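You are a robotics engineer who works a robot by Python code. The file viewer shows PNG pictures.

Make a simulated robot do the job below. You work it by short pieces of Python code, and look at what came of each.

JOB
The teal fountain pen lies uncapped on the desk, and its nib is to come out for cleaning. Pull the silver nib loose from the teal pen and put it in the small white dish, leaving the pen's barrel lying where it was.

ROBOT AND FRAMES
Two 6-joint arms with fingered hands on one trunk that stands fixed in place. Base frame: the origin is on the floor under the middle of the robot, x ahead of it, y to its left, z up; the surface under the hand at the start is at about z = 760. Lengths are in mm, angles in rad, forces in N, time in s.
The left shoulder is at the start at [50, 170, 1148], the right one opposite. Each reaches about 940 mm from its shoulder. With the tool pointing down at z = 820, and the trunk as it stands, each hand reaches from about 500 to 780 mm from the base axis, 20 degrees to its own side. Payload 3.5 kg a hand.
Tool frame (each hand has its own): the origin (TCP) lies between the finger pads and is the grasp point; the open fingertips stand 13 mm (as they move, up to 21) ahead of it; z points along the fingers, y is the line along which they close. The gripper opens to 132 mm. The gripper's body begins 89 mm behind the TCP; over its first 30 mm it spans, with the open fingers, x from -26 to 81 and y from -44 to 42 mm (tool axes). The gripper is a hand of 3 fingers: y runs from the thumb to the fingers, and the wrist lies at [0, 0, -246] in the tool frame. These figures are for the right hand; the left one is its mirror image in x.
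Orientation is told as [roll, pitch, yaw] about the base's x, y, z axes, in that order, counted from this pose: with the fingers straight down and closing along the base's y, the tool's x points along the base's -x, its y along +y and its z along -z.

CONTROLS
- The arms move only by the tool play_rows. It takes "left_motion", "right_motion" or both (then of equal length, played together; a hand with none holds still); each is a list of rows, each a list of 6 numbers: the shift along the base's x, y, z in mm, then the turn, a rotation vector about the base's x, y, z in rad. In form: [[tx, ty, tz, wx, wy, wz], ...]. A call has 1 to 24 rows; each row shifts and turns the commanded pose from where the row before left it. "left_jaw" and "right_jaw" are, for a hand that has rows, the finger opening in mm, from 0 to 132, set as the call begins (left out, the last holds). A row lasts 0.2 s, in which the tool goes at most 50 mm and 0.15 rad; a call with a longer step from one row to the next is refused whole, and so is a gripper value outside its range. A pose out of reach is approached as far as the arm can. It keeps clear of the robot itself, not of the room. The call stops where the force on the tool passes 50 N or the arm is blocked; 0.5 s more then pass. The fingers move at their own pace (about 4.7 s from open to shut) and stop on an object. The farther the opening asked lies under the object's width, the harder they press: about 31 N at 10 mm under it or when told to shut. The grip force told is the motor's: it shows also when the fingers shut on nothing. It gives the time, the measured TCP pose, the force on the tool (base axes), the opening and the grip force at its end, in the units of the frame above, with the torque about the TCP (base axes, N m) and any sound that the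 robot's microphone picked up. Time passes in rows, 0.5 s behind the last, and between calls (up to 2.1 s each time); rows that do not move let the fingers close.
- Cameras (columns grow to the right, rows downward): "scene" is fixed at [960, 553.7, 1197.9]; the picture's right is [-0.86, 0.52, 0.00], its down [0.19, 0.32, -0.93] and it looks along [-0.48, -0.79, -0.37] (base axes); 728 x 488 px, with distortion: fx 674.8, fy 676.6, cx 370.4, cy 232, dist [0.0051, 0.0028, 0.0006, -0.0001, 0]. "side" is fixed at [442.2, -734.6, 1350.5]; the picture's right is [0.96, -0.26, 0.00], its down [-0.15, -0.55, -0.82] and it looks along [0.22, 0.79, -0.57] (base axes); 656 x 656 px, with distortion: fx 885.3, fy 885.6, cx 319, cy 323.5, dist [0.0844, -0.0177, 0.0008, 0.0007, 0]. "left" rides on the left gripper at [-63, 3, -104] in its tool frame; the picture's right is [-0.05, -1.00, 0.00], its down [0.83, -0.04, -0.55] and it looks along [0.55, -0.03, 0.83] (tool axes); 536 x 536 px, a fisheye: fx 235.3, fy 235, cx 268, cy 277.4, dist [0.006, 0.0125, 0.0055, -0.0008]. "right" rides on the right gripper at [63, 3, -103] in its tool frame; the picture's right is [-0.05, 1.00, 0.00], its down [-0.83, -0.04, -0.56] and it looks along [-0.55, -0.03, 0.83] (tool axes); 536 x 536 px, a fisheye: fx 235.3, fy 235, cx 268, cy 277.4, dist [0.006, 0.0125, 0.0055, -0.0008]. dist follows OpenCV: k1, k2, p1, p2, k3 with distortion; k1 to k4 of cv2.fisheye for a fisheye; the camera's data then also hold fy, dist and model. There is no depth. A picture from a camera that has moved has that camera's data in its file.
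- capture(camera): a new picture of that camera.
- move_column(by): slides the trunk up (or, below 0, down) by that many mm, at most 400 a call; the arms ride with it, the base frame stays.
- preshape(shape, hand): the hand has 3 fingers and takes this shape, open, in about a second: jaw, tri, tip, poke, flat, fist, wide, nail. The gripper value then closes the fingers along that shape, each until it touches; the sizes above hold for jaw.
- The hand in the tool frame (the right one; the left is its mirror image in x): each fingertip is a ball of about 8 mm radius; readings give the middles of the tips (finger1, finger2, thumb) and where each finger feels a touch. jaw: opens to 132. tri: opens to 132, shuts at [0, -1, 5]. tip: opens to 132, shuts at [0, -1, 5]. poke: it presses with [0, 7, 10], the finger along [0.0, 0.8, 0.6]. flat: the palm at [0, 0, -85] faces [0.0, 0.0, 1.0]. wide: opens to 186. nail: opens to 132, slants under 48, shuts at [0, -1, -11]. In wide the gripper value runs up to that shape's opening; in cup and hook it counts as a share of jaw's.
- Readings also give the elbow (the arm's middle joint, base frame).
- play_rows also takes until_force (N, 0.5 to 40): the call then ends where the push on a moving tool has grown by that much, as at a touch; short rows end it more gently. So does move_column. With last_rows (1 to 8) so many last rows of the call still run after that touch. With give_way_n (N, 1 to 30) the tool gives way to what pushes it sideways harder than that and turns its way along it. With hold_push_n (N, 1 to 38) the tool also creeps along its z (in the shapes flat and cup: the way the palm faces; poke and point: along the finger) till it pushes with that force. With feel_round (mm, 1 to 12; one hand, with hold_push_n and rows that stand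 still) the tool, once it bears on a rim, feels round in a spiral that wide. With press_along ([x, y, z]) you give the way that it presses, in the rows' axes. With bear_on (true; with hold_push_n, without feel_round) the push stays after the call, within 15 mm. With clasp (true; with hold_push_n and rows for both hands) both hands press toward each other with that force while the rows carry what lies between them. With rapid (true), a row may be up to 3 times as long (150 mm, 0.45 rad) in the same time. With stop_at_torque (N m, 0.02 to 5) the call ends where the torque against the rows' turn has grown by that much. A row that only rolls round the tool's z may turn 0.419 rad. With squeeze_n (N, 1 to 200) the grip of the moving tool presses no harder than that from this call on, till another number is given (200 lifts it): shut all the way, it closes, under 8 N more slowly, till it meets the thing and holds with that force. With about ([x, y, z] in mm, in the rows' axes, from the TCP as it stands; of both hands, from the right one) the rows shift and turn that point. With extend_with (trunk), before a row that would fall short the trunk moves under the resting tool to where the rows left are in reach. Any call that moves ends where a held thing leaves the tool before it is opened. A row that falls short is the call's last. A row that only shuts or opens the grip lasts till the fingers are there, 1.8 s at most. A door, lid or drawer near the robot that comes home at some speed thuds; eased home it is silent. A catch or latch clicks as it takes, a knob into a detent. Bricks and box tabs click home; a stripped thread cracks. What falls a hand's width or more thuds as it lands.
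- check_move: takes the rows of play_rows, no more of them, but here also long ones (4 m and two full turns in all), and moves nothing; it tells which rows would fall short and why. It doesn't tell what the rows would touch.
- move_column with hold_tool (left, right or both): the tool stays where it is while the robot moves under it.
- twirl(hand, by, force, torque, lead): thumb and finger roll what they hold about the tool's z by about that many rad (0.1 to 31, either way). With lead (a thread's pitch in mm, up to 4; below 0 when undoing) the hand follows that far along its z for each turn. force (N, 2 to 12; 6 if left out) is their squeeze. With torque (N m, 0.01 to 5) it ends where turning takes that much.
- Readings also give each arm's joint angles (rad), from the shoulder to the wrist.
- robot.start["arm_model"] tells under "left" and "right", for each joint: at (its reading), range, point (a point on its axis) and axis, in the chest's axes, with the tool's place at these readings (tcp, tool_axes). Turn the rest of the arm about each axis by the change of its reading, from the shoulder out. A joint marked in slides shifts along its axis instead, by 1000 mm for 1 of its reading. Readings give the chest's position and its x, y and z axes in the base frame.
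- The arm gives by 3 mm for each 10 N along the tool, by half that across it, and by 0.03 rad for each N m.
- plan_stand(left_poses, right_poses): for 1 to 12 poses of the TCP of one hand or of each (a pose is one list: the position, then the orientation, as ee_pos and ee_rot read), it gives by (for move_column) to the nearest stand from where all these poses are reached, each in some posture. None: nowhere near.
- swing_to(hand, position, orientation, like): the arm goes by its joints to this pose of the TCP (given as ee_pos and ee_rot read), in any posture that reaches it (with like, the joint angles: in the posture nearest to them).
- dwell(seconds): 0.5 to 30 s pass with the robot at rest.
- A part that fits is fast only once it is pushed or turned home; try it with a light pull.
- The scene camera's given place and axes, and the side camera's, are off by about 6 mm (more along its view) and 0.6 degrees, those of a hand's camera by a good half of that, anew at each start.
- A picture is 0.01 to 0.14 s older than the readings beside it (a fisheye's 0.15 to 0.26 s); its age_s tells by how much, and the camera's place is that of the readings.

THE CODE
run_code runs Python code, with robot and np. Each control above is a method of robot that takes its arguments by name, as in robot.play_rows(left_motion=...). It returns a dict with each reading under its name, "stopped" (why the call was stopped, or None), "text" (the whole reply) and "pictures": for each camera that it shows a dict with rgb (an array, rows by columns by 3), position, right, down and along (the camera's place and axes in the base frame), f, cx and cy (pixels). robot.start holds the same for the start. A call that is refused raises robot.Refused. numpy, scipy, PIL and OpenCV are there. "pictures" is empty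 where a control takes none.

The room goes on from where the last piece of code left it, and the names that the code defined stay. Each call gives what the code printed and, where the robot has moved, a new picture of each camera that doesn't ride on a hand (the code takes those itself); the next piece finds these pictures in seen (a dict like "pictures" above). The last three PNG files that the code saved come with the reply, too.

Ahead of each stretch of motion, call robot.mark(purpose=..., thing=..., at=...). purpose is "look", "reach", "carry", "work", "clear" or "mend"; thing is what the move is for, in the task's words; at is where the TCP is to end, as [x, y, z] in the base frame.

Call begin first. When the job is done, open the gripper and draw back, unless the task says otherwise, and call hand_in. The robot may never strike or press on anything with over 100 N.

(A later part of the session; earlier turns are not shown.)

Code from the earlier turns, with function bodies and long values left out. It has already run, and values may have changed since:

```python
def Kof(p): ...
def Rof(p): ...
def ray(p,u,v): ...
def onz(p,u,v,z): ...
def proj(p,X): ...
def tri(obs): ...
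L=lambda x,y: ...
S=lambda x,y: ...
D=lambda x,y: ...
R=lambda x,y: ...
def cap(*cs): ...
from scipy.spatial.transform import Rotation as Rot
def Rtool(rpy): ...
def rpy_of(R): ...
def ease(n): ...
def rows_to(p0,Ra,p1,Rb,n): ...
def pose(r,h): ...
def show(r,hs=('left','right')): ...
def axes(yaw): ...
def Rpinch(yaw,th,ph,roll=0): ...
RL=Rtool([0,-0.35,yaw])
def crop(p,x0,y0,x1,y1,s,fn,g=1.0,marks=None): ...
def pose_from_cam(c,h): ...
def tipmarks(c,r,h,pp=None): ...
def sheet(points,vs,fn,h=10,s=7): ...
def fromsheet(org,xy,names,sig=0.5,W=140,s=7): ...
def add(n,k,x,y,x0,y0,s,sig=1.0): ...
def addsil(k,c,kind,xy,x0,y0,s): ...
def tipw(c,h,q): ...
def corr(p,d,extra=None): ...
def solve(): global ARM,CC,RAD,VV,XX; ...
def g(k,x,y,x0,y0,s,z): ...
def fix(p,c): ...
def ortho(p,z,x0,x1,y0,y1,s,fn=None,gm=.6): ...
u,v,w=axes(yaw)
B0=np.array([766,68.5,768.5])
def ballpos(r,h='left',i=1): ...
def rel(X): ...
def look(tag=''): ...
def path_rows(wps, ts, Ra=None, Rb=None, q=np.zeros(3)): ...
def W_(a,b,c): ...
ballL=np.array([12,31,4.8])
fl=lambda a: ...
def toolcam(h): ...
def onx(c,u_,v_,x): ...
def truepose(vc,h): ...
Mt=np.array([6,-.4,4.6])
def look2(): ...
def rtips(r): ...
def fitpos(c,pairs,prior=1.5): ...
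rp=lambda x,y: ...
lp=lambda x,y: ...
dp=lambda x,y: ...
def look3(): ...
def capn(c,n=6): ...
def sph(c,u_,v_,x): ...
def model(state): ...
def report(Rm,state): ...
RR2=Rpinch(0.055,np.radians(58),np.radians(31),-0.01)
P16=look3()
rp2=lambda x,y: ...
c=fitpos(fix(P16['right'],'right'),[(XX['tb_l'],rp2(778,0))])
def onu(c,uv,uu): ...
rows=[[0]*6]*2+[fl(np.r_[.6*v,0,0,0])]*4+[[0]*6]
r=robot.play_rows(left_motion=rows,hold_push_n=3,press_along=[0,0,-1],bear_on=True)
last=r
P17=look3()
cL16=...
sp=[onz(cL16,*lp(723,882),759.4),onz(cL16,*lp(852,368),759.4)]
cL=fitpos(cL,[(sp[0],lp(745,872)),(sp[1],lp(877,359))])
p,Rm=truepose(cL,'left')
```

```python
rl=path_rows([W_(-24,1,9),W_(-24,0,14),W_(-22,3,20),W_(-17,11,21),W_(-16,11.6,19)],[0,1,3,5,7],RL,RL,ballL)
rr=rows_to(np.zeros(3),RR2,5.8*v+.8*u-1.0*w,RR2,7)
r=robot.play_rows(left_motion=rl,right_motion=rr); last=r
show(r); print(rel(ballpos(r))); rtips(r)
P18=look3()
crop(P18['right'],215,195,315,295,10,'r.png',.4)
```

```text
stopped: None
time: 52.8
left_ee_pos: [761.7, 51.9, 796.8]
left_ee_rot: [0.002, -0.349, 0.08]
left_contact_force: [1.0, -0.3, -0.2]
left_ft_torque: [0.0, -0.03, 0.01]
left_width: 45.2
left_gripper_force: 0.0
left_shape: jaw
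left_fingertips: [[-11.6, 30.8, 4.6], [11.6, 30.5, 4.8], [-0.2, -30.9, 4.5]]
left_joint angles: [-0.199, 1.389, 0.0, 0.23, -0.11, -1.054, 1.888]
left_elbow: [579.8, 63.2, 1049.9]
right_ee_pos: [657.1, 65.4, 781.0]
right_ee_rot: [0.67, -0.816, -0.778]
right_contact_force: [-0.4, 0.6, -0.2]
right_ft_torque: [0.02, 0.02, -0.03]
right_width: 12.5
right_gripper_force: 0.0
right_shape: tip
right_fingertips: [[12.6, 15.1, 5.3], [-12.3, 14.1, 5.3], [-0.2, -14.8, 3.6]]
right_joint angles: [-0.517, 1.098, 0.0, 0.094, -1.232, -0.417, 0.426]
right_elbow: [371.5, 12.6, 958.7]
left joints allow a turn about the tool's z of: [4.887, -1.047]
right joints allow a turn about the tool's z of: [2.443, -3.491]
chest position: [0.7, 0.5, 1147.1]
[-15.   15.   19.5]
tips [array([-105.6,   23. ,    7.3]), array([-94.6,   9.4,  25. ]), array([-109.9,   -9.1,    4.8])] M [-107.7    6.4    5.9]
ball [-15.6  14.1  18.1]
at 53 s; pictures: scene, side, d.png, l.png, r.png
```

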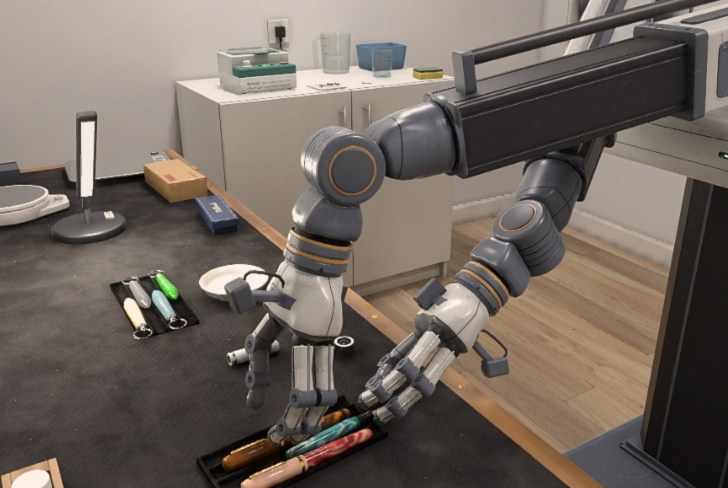

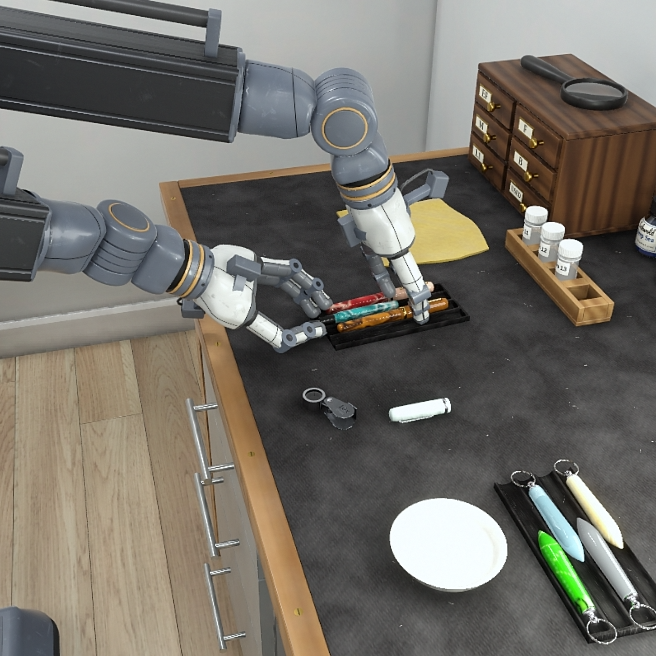

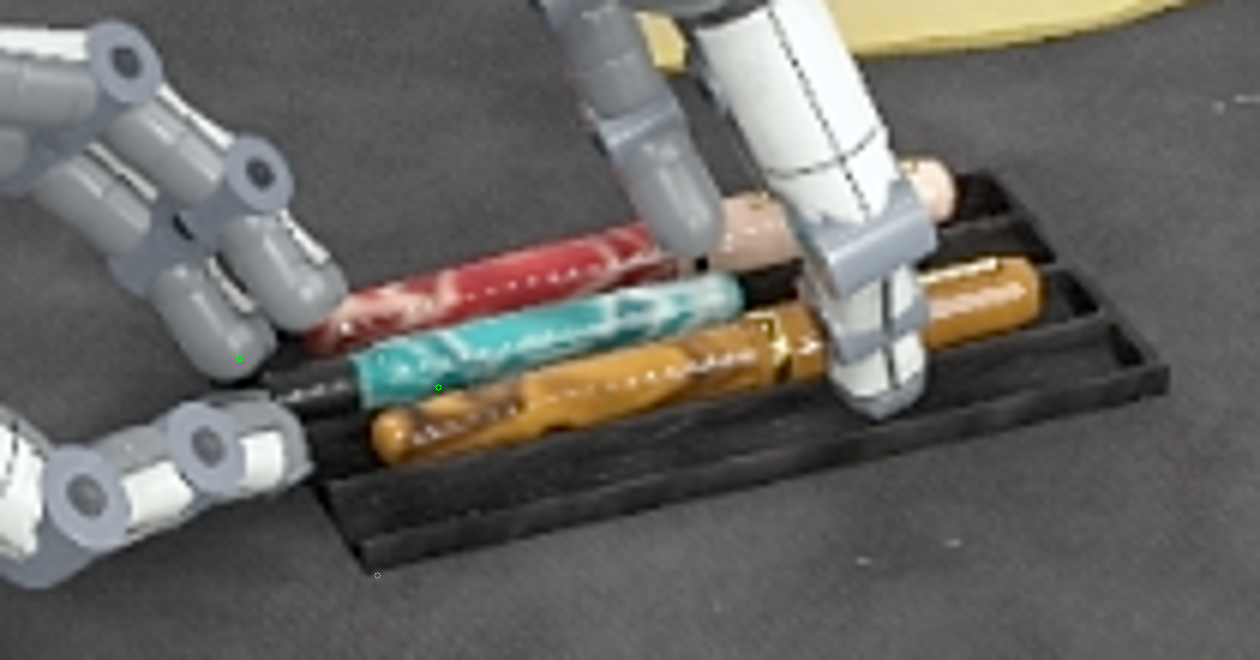

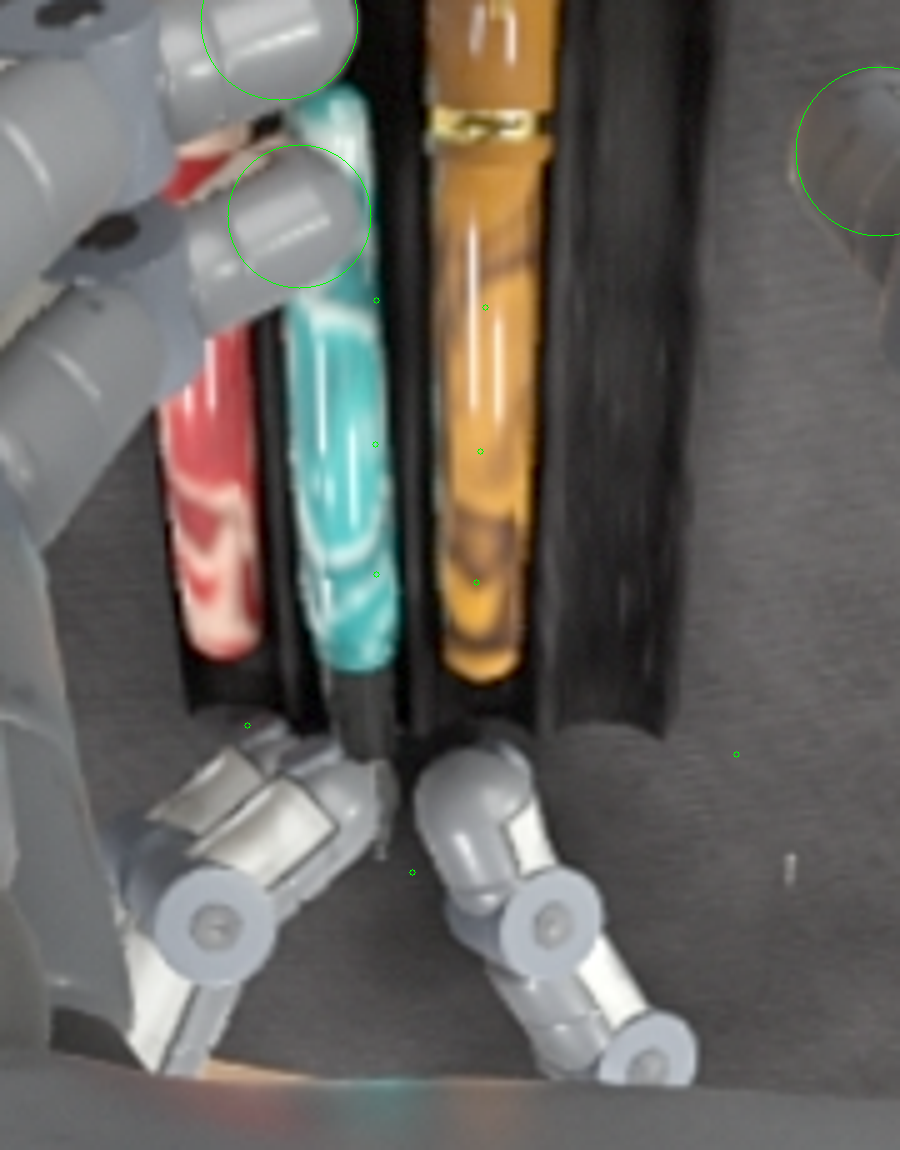

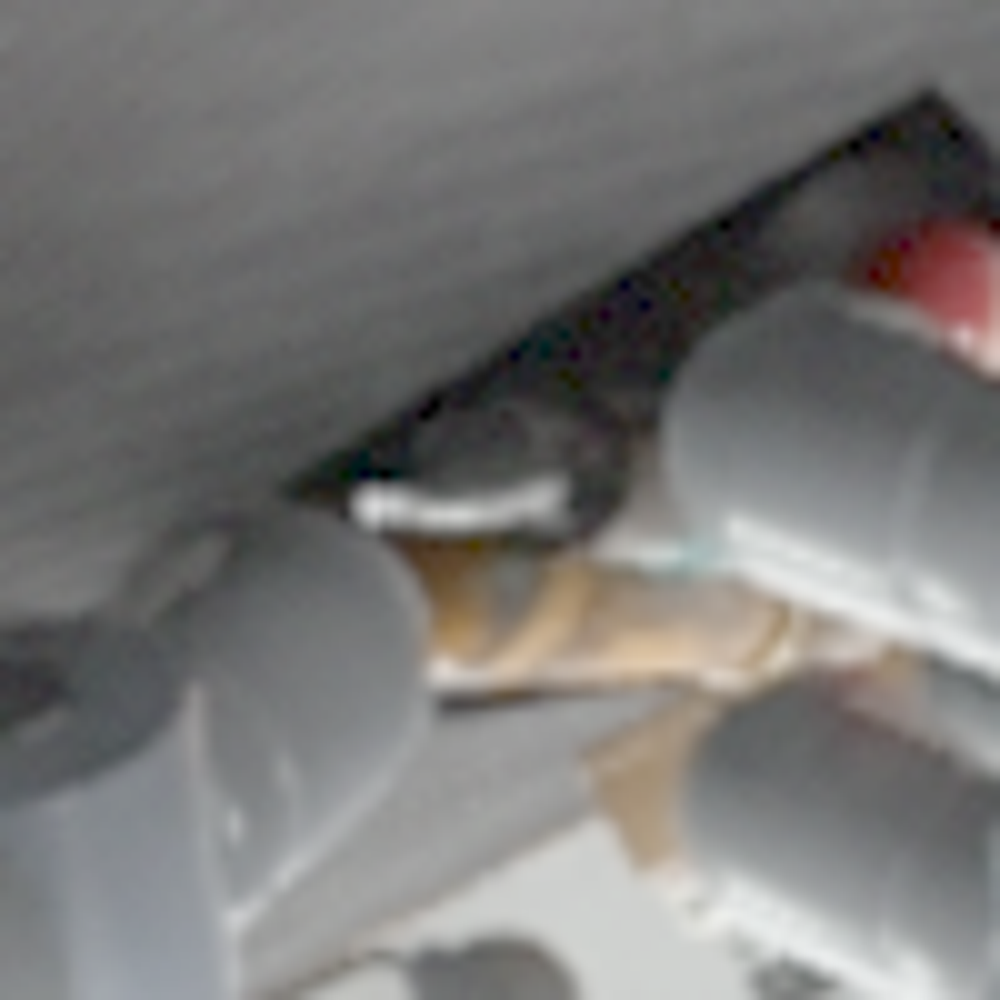

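```python
cL=fitpos(fix(P18['left'],'left'),[(sp[0],lp(790,868)),(W_(-103.4,37.5,-3.7),lp(188,718)),(W_(-101.5,-38.3,-3.7),lp(668,742))])
for a,b,z in [((284,340),(384,340),767.8),((298,560),(398,560),767.8),((330,735),(400,735),767.8),((383,860),(383,860),769.5),((335,87),(335,87),767.8),((370,759),(370,759),772)]:
    A_,B_=onz(cL,*lp(*a),z),onz(cL,*lp(*b),z); print(rel((A_+B_)/2),np.linalg.norm(A_-B_).round(1))
p,Rm=truepose(cL,'left'); print('ball nominal',rel(p+Rm@[12,30.8,4.8]))
for nm,a,b in [('T',lp(471,802),dp(264,448)),('F2',lp(322,818),dp(299,290))]:
    X,e=tri([(cL,*a),(VV['D'],*b)]); print(nm,rel(X),e)
rp3=lambda x,y:np.array([215+x/10-.5,195+y/10-.5])
TB=W_(-103.3,37.5,-9.1)
c=fitpos(fix(P18['right'],'right'),[(TB,rp3(932,85))])
p,Rm=truepose(c,'right')
for q in ([12,14.5,5.3],[-12,14.1,5.3],[0,-14.8,3.8],Mt): print(q,rel(p+Rm@q))
print('section centre',onu(c,rp3(545,470),-102.5),'tip',onu(c,rp3(355,505),-126))
```

```text
fit [-0.2 -1.5  1.2] [ 0.8  0.3 -0.3 -0.2  0.1  0.3 -0.1 -1.   0.8]
[-36.8  11.4  -0.7] 13.4
[-69.5   9.9  -0.7] 14.4
[-100.7    8.2   -0.7] 10.9
[-125.8    5.8    1. ] 0.0
[-3.8 11.6 -0.7] 0.0
[-101.9    6.8    3.5] 0.0
ball nominal [-15.9  12.4  19.3]
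T [-110.7   -8.5    1.4] [array([ 0.2, -0.3]), array([-0.2, -0.2])]
F2 [-97.1  10.3  22.6] [array([ 0.3, -0.3]), array([-0.2, -0.2])]
fit [-0.  -0.2 -0.1] [-0.  -0.  -0.  -0.1 -0.1]
[12, 14.5, 5.3] [-107.7   22.8    5.2]
[-12, 14.1, 5.3] [-96.9  10.2  22.6]
[0, -14.8, 3.8] [-112.1   -8.4    2.4]
[ 6.  -0.4  4.6] [-109.9    7.     3.7]
section centre [-102.5    7.7   -1.5] tip [-126.     4.9   -0.2]
at 53 s; pictures: none, as the robot has not moved
```

```python
RR3=Rot.from_rotvec(.12*w).as_matrix()@RR2
rows=path_rows([W_(-109.3,7,3.5),W_(-111.3,6.3,2.7)],[0,3],RR2,RR3,Mt)+[[0,0,-.5,0,0,0]]*5
robot.mark(purpose="mend",thing="silver nib",at=fl(W_(-111.3,6.3,0)-RR3@Mt))
r=robot.play_rows(right_motion=rows,right_jaw=9,until_force=1.8,squeeze_n=3); last=r
show(r,['right']); rtips(r)
def look4():
    Q=look3(); crop(Q['right'],215,195,315,295,10,'r.png',.4); return Q
P19=look4()
```

```text
stopped: stopped in row 8 (right hand): the force on the tool changed by as much as was asked; the commanded pose now lies on the row's line, as far along as the tool got
time: 55.1
right_ee_pos: [655.1, 65.5, 778.3]
right_ee_rot: [0.676, -0.82, -0.661]
right_contact_force: [-1.0, -0.1, 0.5]
right_ft_torque: [0.01, -0.03, 0.03]
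right_width: 7.9
right_gripper_force: 0.1
right_shape: tip
right_fingertips: [[11.8, 13.6, 6.7], [-11.7, 12.0, 5.8], [0.0, -13.8, 4.5]]
right_touch: [-, -, [5.2, -15.3, 15.0]]
right_joint angles: [-0.464, 1.082, 0.0, 0.084, -1.223, -0.264, 0.328]
right_elbow: [370.8, -12.0, 958.2]
right joints allow a turn about the tool's z of: [2.618, -3.316]
chest position: [0.6, 0.5, 1147.1]
stopped in row 8 (right hand): the force on the tool changed by as much as was asked; the commanded pose now lies on the row's line, as far along as the tool got
tips [array([-108.6,   22. ,    3.8]), array([-97.7,   9.7,  20.8]), array([-109.4,   -7.9,    1.9])] M [-109.9    6.7    3.2]
ball [-15.8  14.2  18. ]
at 55 s; pictures: scene, side, d.png, l.png, r.png
```

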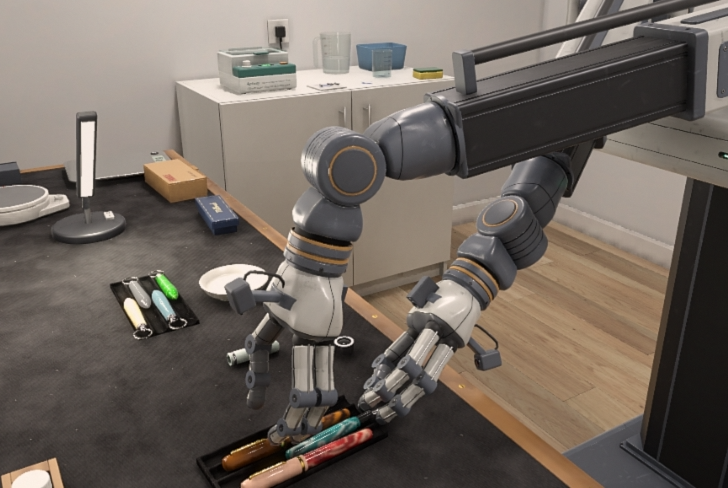

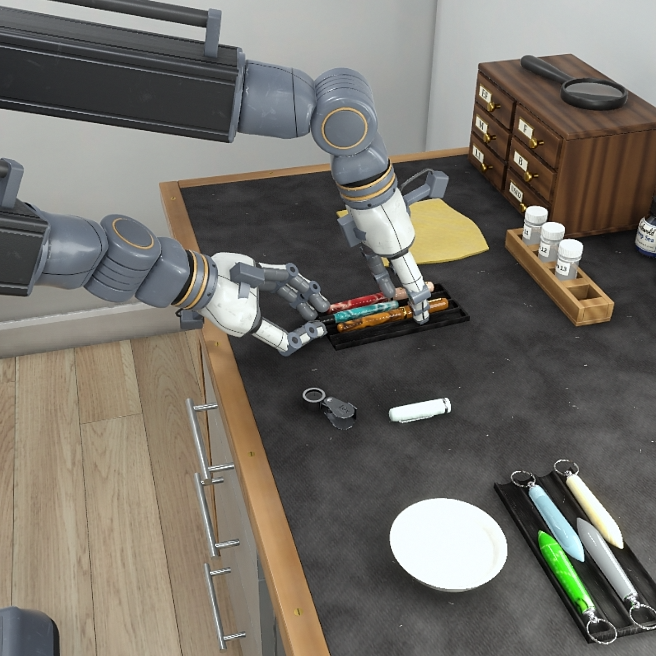

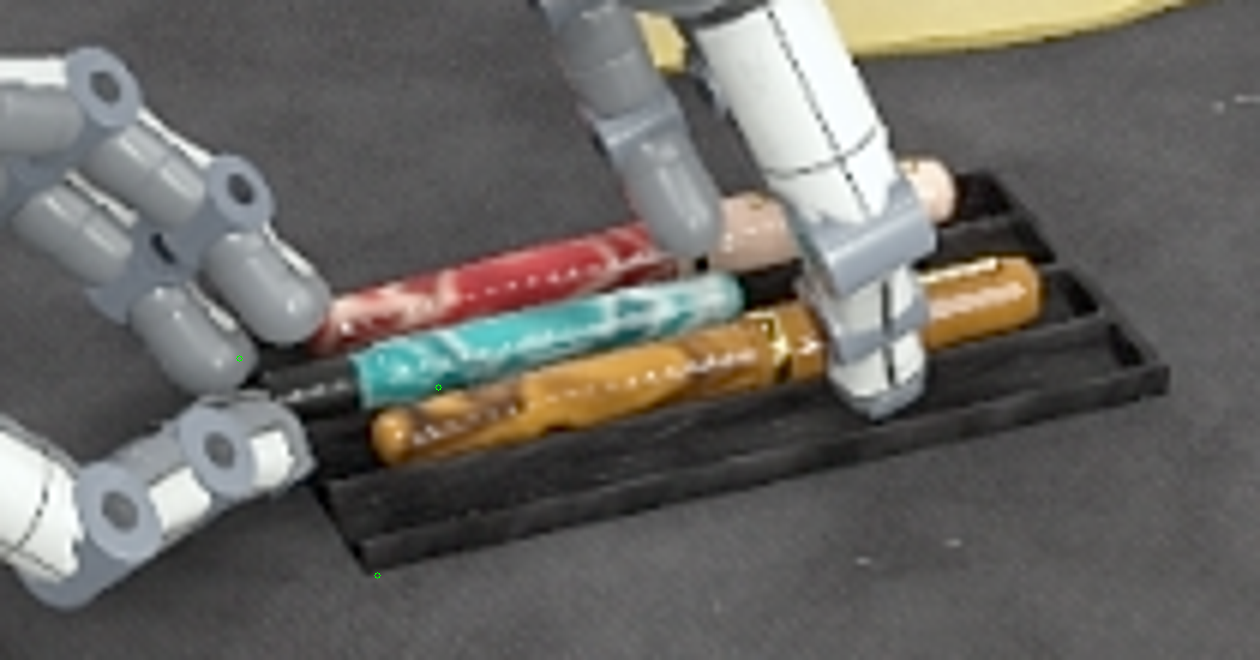

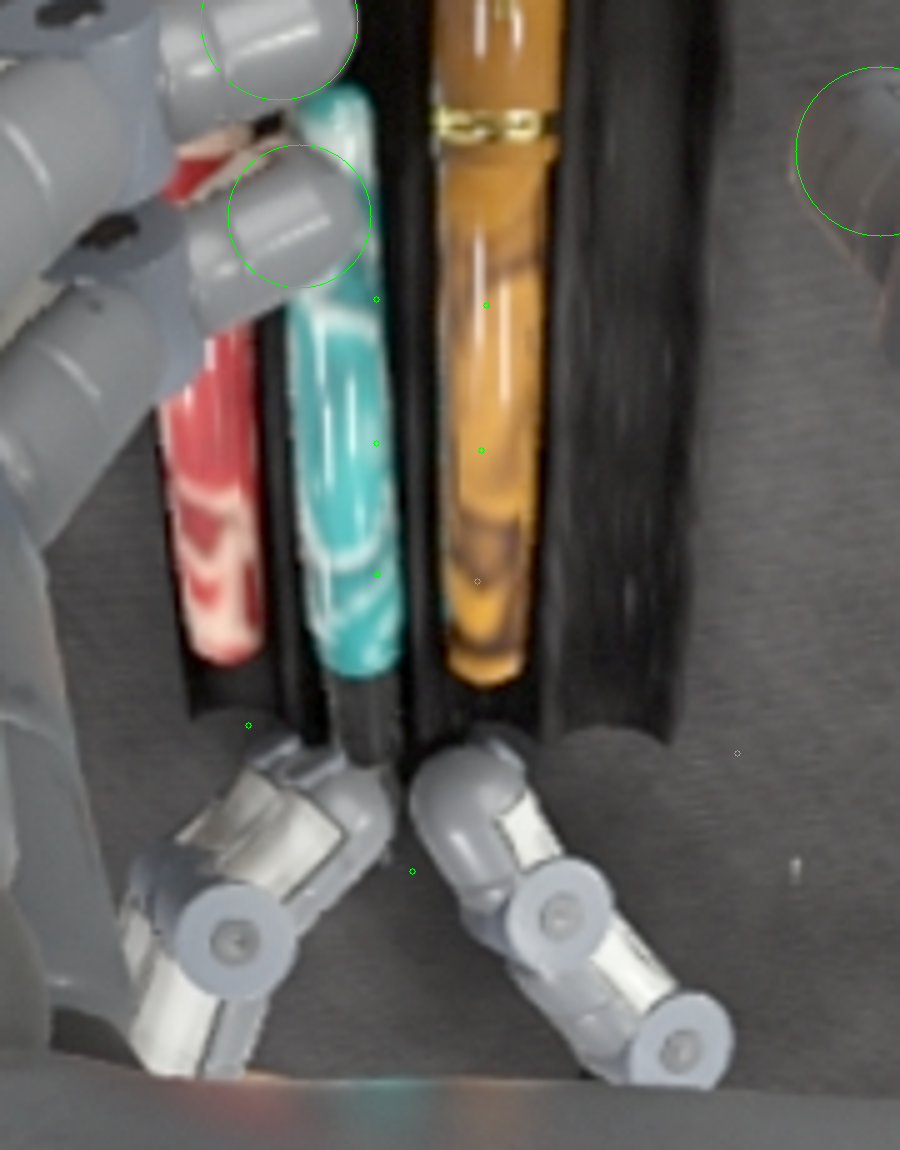

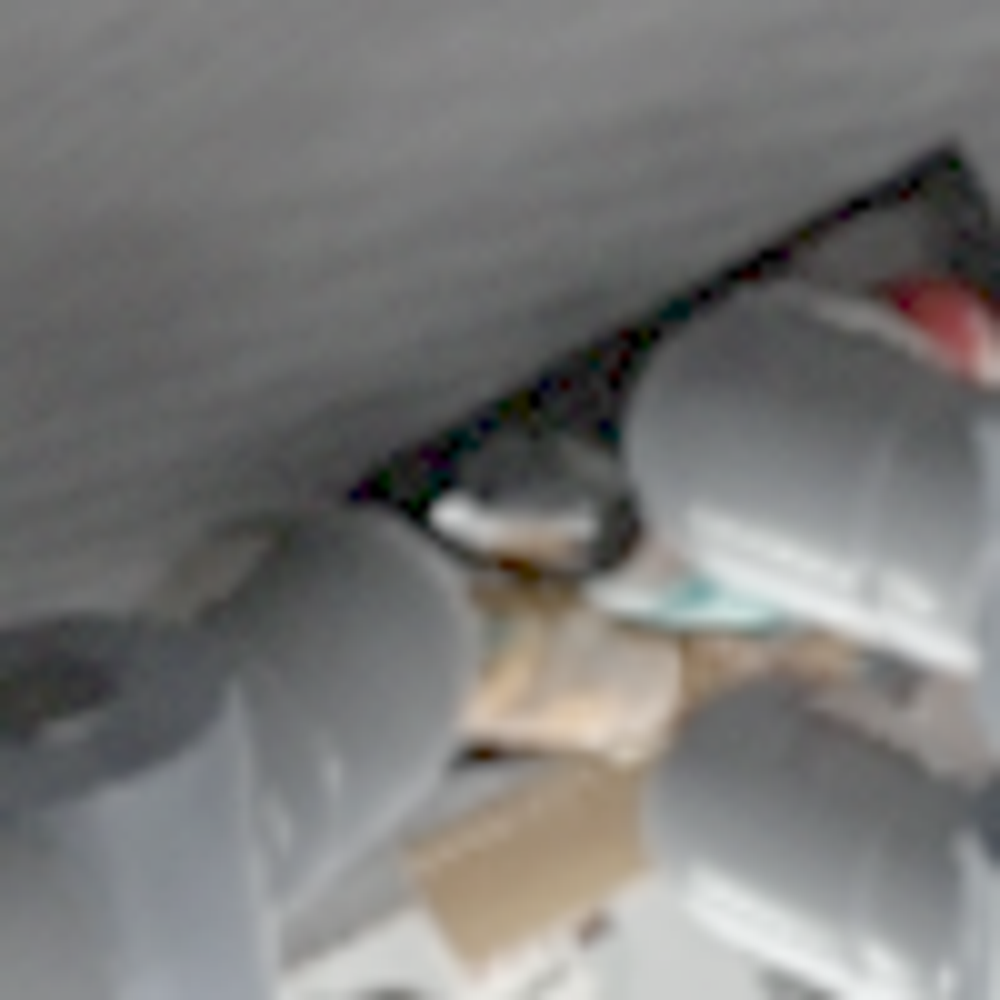

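```python
robot.mark(purpose="work",thing="teal pen's barrel",at=fl(W_(-12.5,11.8,13)-RL@ballL))
d=3*u-0.6*v-3.2*w
rows=[fl(np.r_[d/2,0,0,0])]*2+[[0,0,-.6,0,0,0]]*10
r=robot.play_rows(left_motion=rows,until_force=3); last=r
show(r,['left']); print(rel(ballpos(r)))
P20=look4()
```

```text
stopped: stopped in row 11 (left hand): the force on the tool changed by as much as was asked; the commanded pose now lies on the row's line, as far along as the tool got
time: 57.8
left_ee_pos: [764.9, 50.8, 792.2]
left_ee_rot: [0.003, -0.349, 0.08]
left_contact_force: [0.2, 0.2, 0.3]
left_ft_torque: [0.01, 0.0, 0.0]
left_width: 45.6
left_gripper_force: 0.0
left_shape: jaw
left_fingertips: [[-11.6, 30.8, 4.6], [11.7, 30.0, 5.5], [-0.2, -30.9, 4.5]]
left_joint angles: [-0.197, 1.381, 0.0, 0.234, -0.112, -1.047, 1.89]
left_elbow: [584.1, 65.7, 1042.0]
left joints allow a turn about the tool's z of: [4.887, -1.047]
chest position: [0.6, 0.5, 1147.1]
stopped in row 11 (left hand): the force on the tool changed by as much as was asked; the commanded pose now lies on the row's line, as far along as the tool got
[-11.8  13.2  14.2]
ball [-12.8  12.8  13.8]
at 58 s; pictures: scene, side, d.png, l.png, r.png
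```

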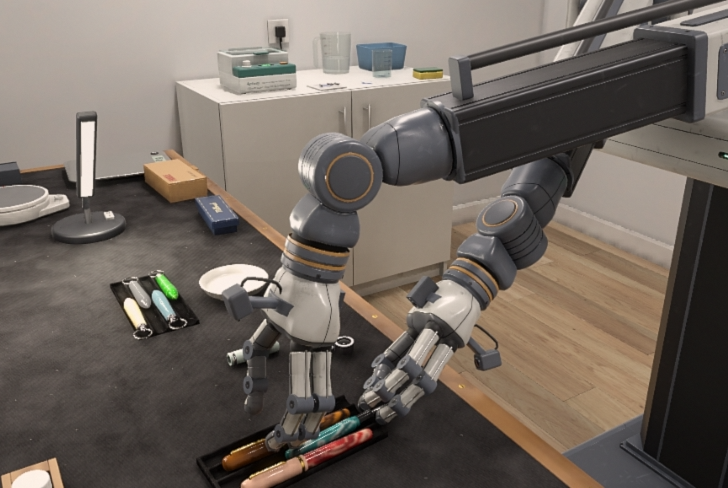

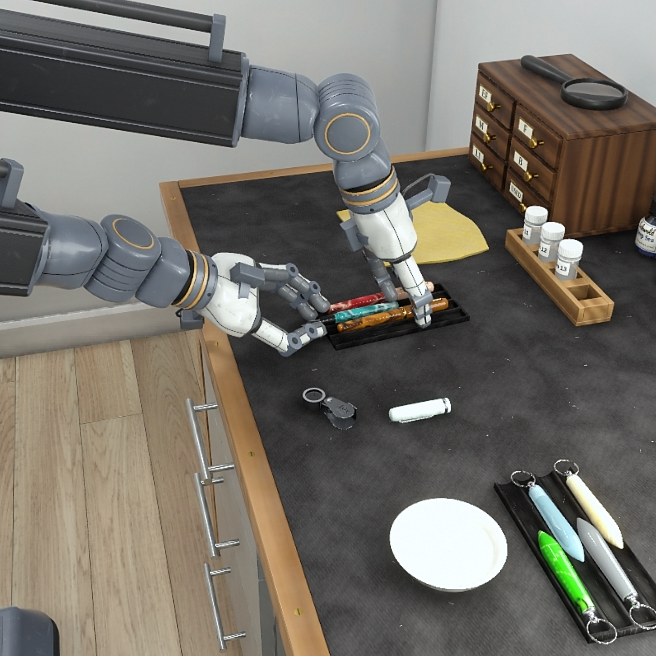

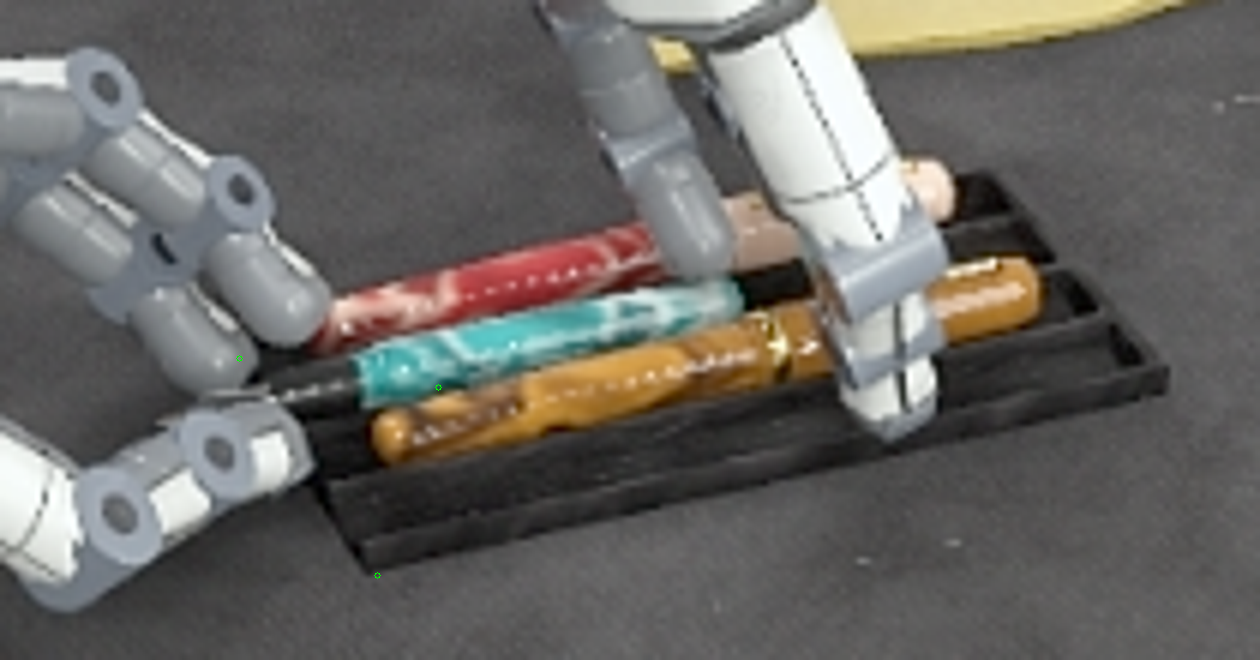

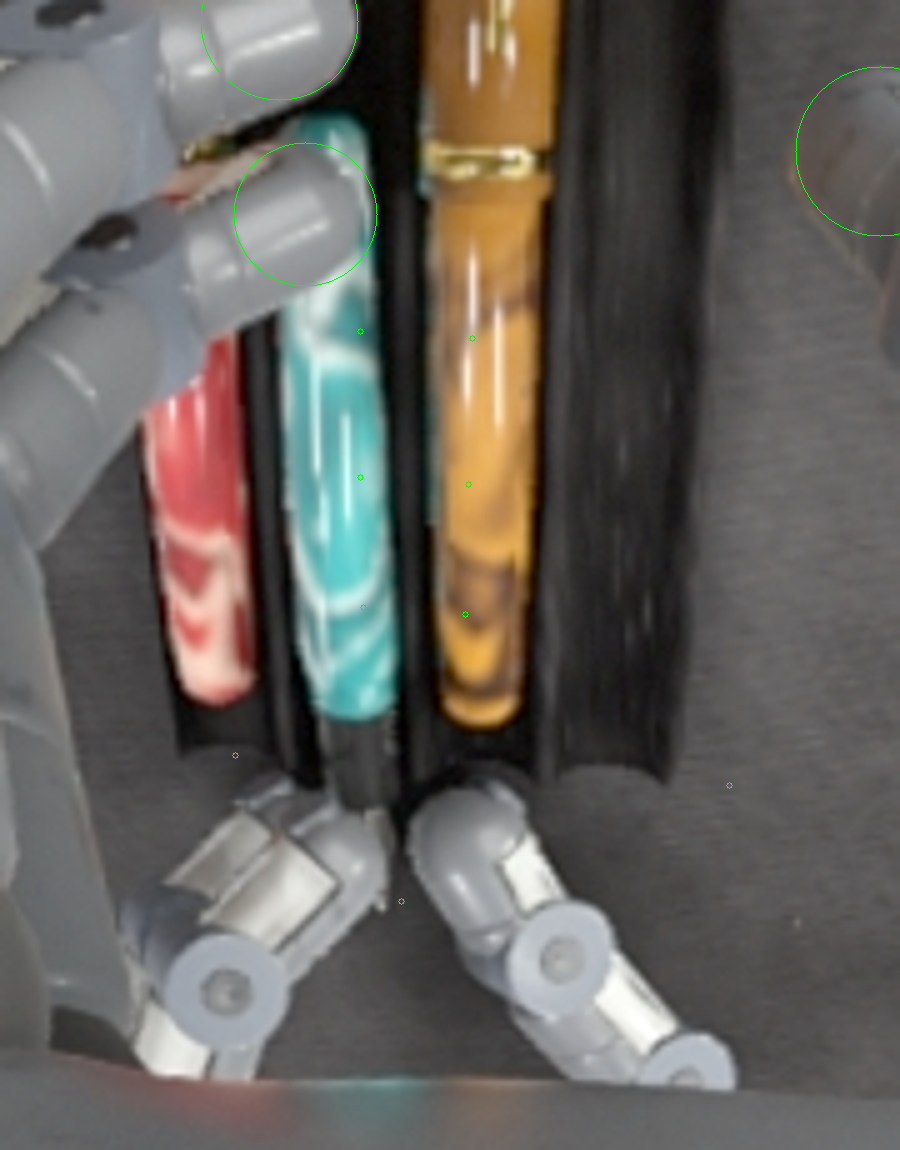

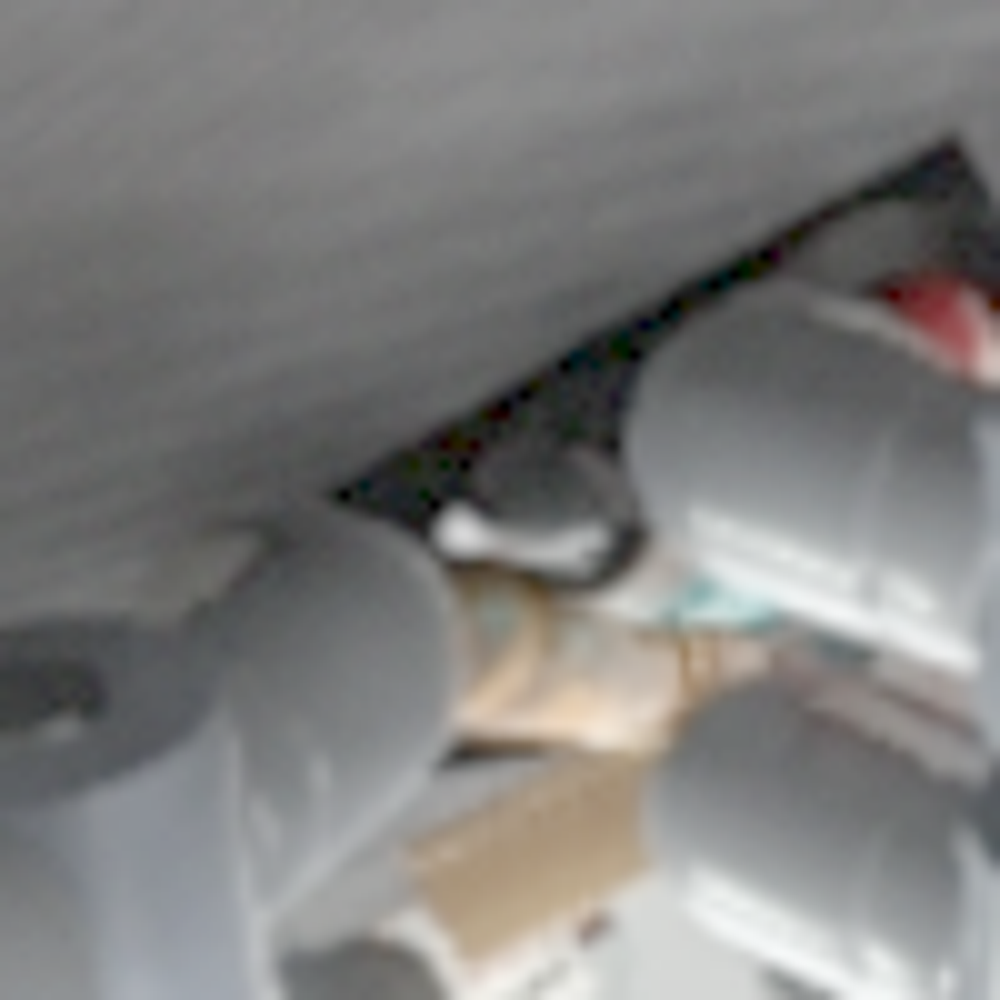

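```python
r=robot.play_rows(left_motion=[[0]*6]*3,hold_push_n=4,press_along=[0,0,-1],bear_on=True); last=r
show(r); print(rel(ballpos(r)))
P21=look4()
```

```text
stopped: None
time: 58.9
left_ee_pos: [765.1, 50.6, 791.7]
left_ee_rot: [0.005, -0.35, 0.079]
left_contact_force: [0.3, 0.0, 6.0]
left_mean force: [0.39, 0.36, 3.21]
left_still pressing with: 4
left_ft_torque: [0.14, 0.06, -0.01]
left_width: 45.5
left_gripper_force: 0.0
left_shape: jaw
left_fingertips: [[-11.6, 30.8, 4.6], [11.7, 30.0, 5.5], [-0.2, -30.9, 4.5]]
left_touch: [-, [15.7, 29.7, 13.6], -]
left_joint angles: [-0.199, 1.381, 0.0, 0.234, -0.117, -1.045, 1.892]
left_elbow: [585.9, 62.0, 1043.0]
right_ee_pos: [655.0, 65.3, 778.3]
right_ee_rot: [0.676, -0.82, -0.66]
right_contact_force: [-0.1, 0.8, 0.8]
right_mean force: [-0.15, -0.06, 0.13]
right_ft_torque: [0.01, -0.01, 0.0]
right_width: 8.9
right_gripper_force: 0.1
right_shape: tip
right_fingertips: [[11.8, 13.6, 6.7], [-11.7, 12.0, 5.8], [-0.2, -14.2, 4.5]]
right_joint angles: [-0.464, 1.082, 0.0, 0.084, -1.223, -0.264, 0.33]
right_elbow: [370.8, -12.0, 958.2]
left joints allow a turn about the tool's z of: [4.887, -1.047]
chest position: [0.3, 0.5, 1147.2]
[-11.6  13.   13.8]
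ball [-11.8  12.   12.5]
at 59 s; pictures: scene, side, d.png, l.png, r.png
```

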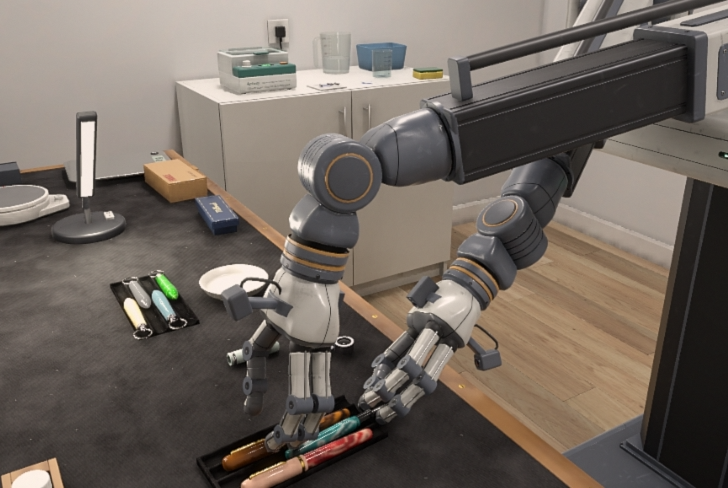

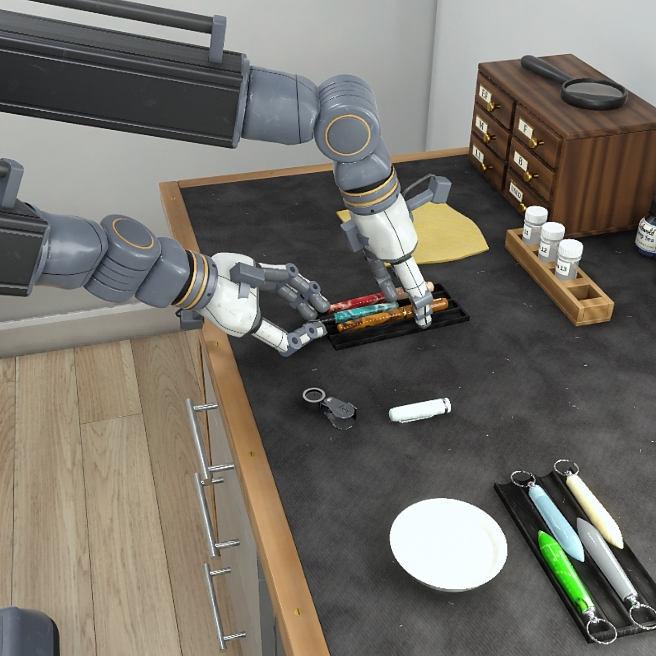

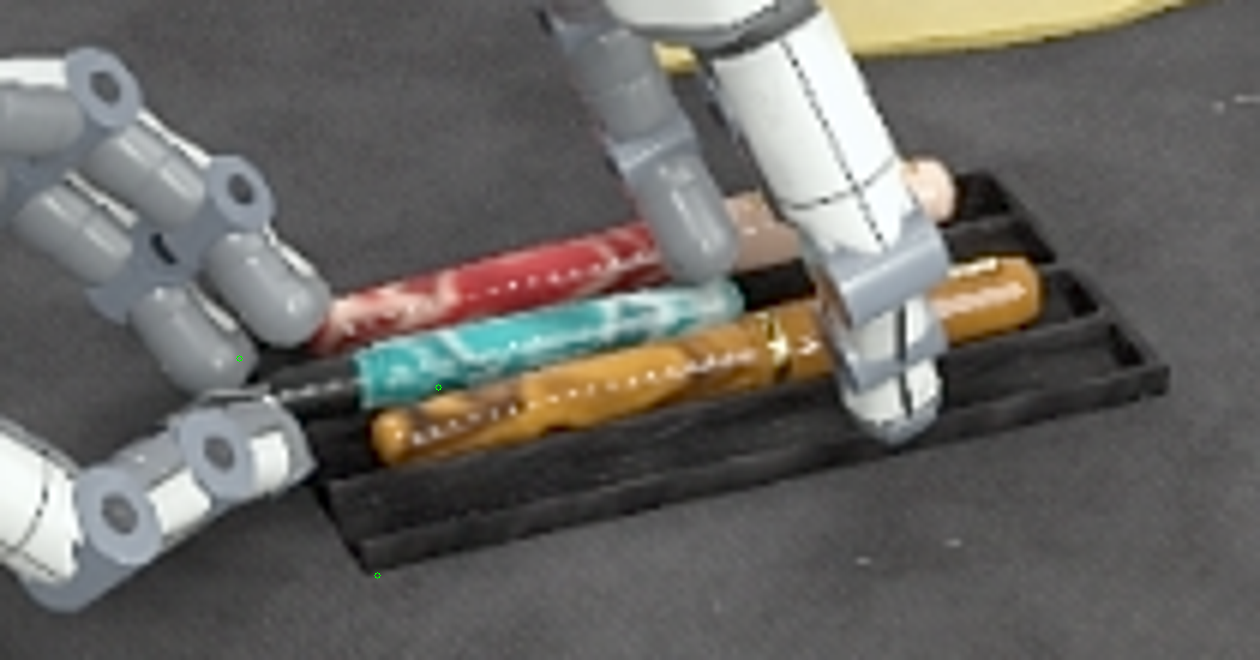

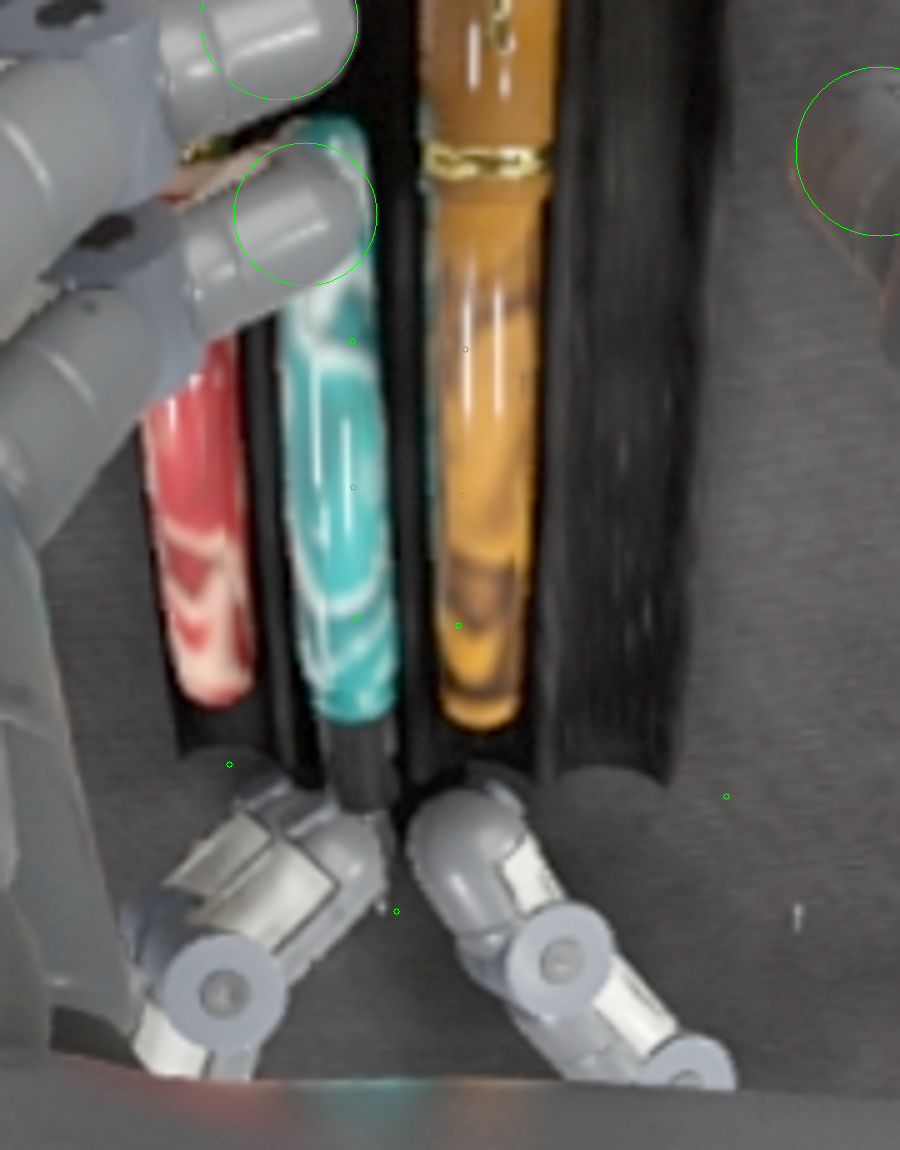

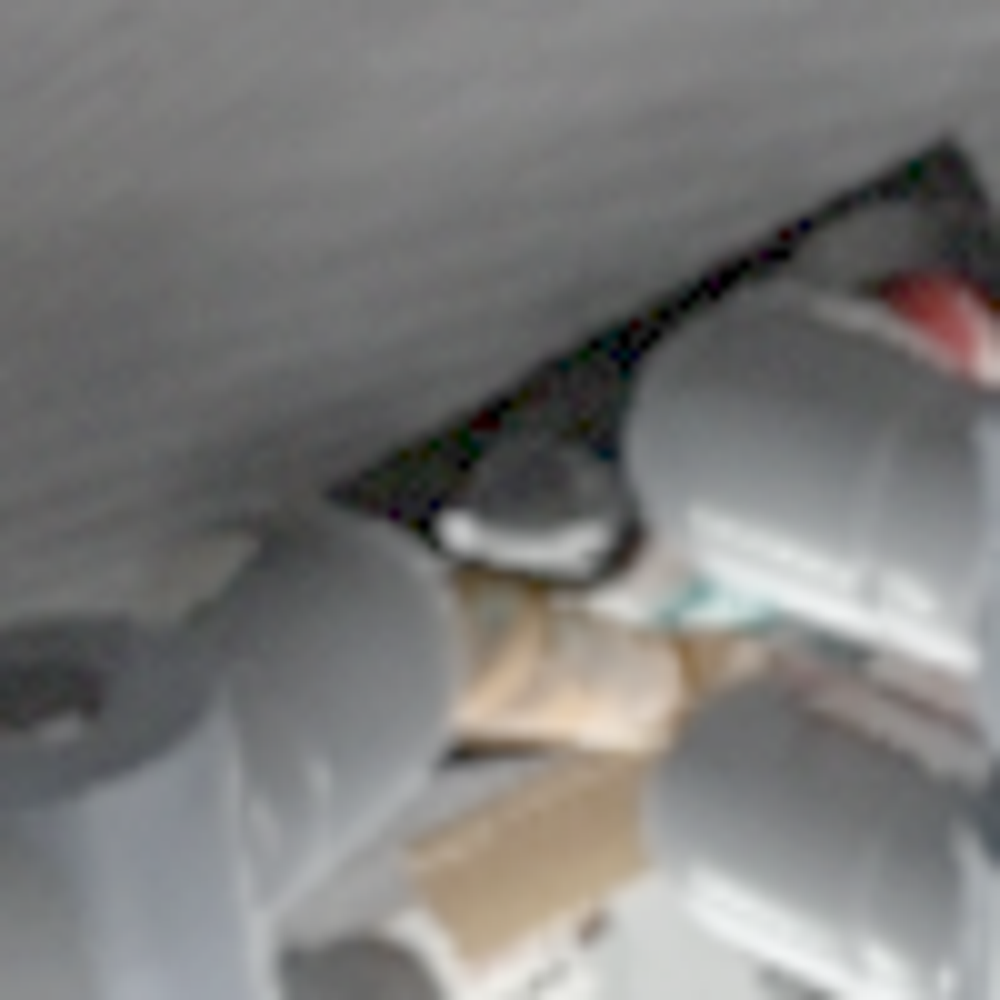

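```python
robot.mark(purpose="reach",thing="silver nib",at=fl(W_(-111.3,5.3,-.5)-RR3@Mt))
d=-2.6*w-1.3*v
rows=[fl(np.r_[d*k,0,0,0]) for k in (.4,.3,.2,.1,0)]
r=robot.play_rows(right_motion=rows,right_jaw=0,squeeze_n=4); last=r
show(r); rtips(r)
P22=look4()
```

```text
stopped: None
time: 60.0
left_ee_pos: [764.9, 51.3, 791.3]
left_ee_rot: [0.005, -0.35, 0.081]
left_contact_force: [-1.2, 0.4, 3.9]
left_still pressing with: 4
left_ft_torque: [0.08, 0.07, 0.0]
left_width: 45.0
left_gripper_force: 0.0
left_shape: jaw
left_fingertips: [[-11.6, 30.8, 4.6], [11.7, 31.4, 5.5], [-0.2, -30.9, 4.5]]
left_touch: [-, [15.5, 31.8, 14.5], -]
left_joint angles: [-0.201, 1.381, 0.0, 0.236, -0.117, -1.047, 1.894]
left_elbow: [585.9, 62.0, 1043.0]
right_ee_pos: [654.7, 63.2, 775.7]
right_ee_rot: [0.676, -0.819, -0.662]
right_contact_force: [0.9, 1.2, 1.9]
right_ft_torque: [0.01, -0.01, 0.01]
right_width: 0.0
right_gripper_force: 3.4
right_shape: tip
right_fingertips: [[12.0, 9.0, 6.0], [-12.1, 4.2, 4.1], [0.1, -8.3, 3.9]]
right_touch: [[9.9, 4.8, 8.0], -, [5.0, -3.4, 4.9]]
right_joint angles: [-0.463, 1.077, 0.0, 0.086, -1.237, -0.26, 0.344]
right_elbow: [369.4, -13.6, 958.4]
right joints allow a turn about the tool's z of: [2.618, -3.316]
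chest position: [0.2, 0.6, 1147.2]
tips [array([-110.7,   15.6,   -0.5]), array([-100.9,    0.2,   16. ]), array([-109.5,   -5.3,    1.9])] M [-110.5    4.5    0.6]
ball [-13.   11.7  13.5]
at 60 s; pictures: scene, side, d.png, l.png, r.png
```

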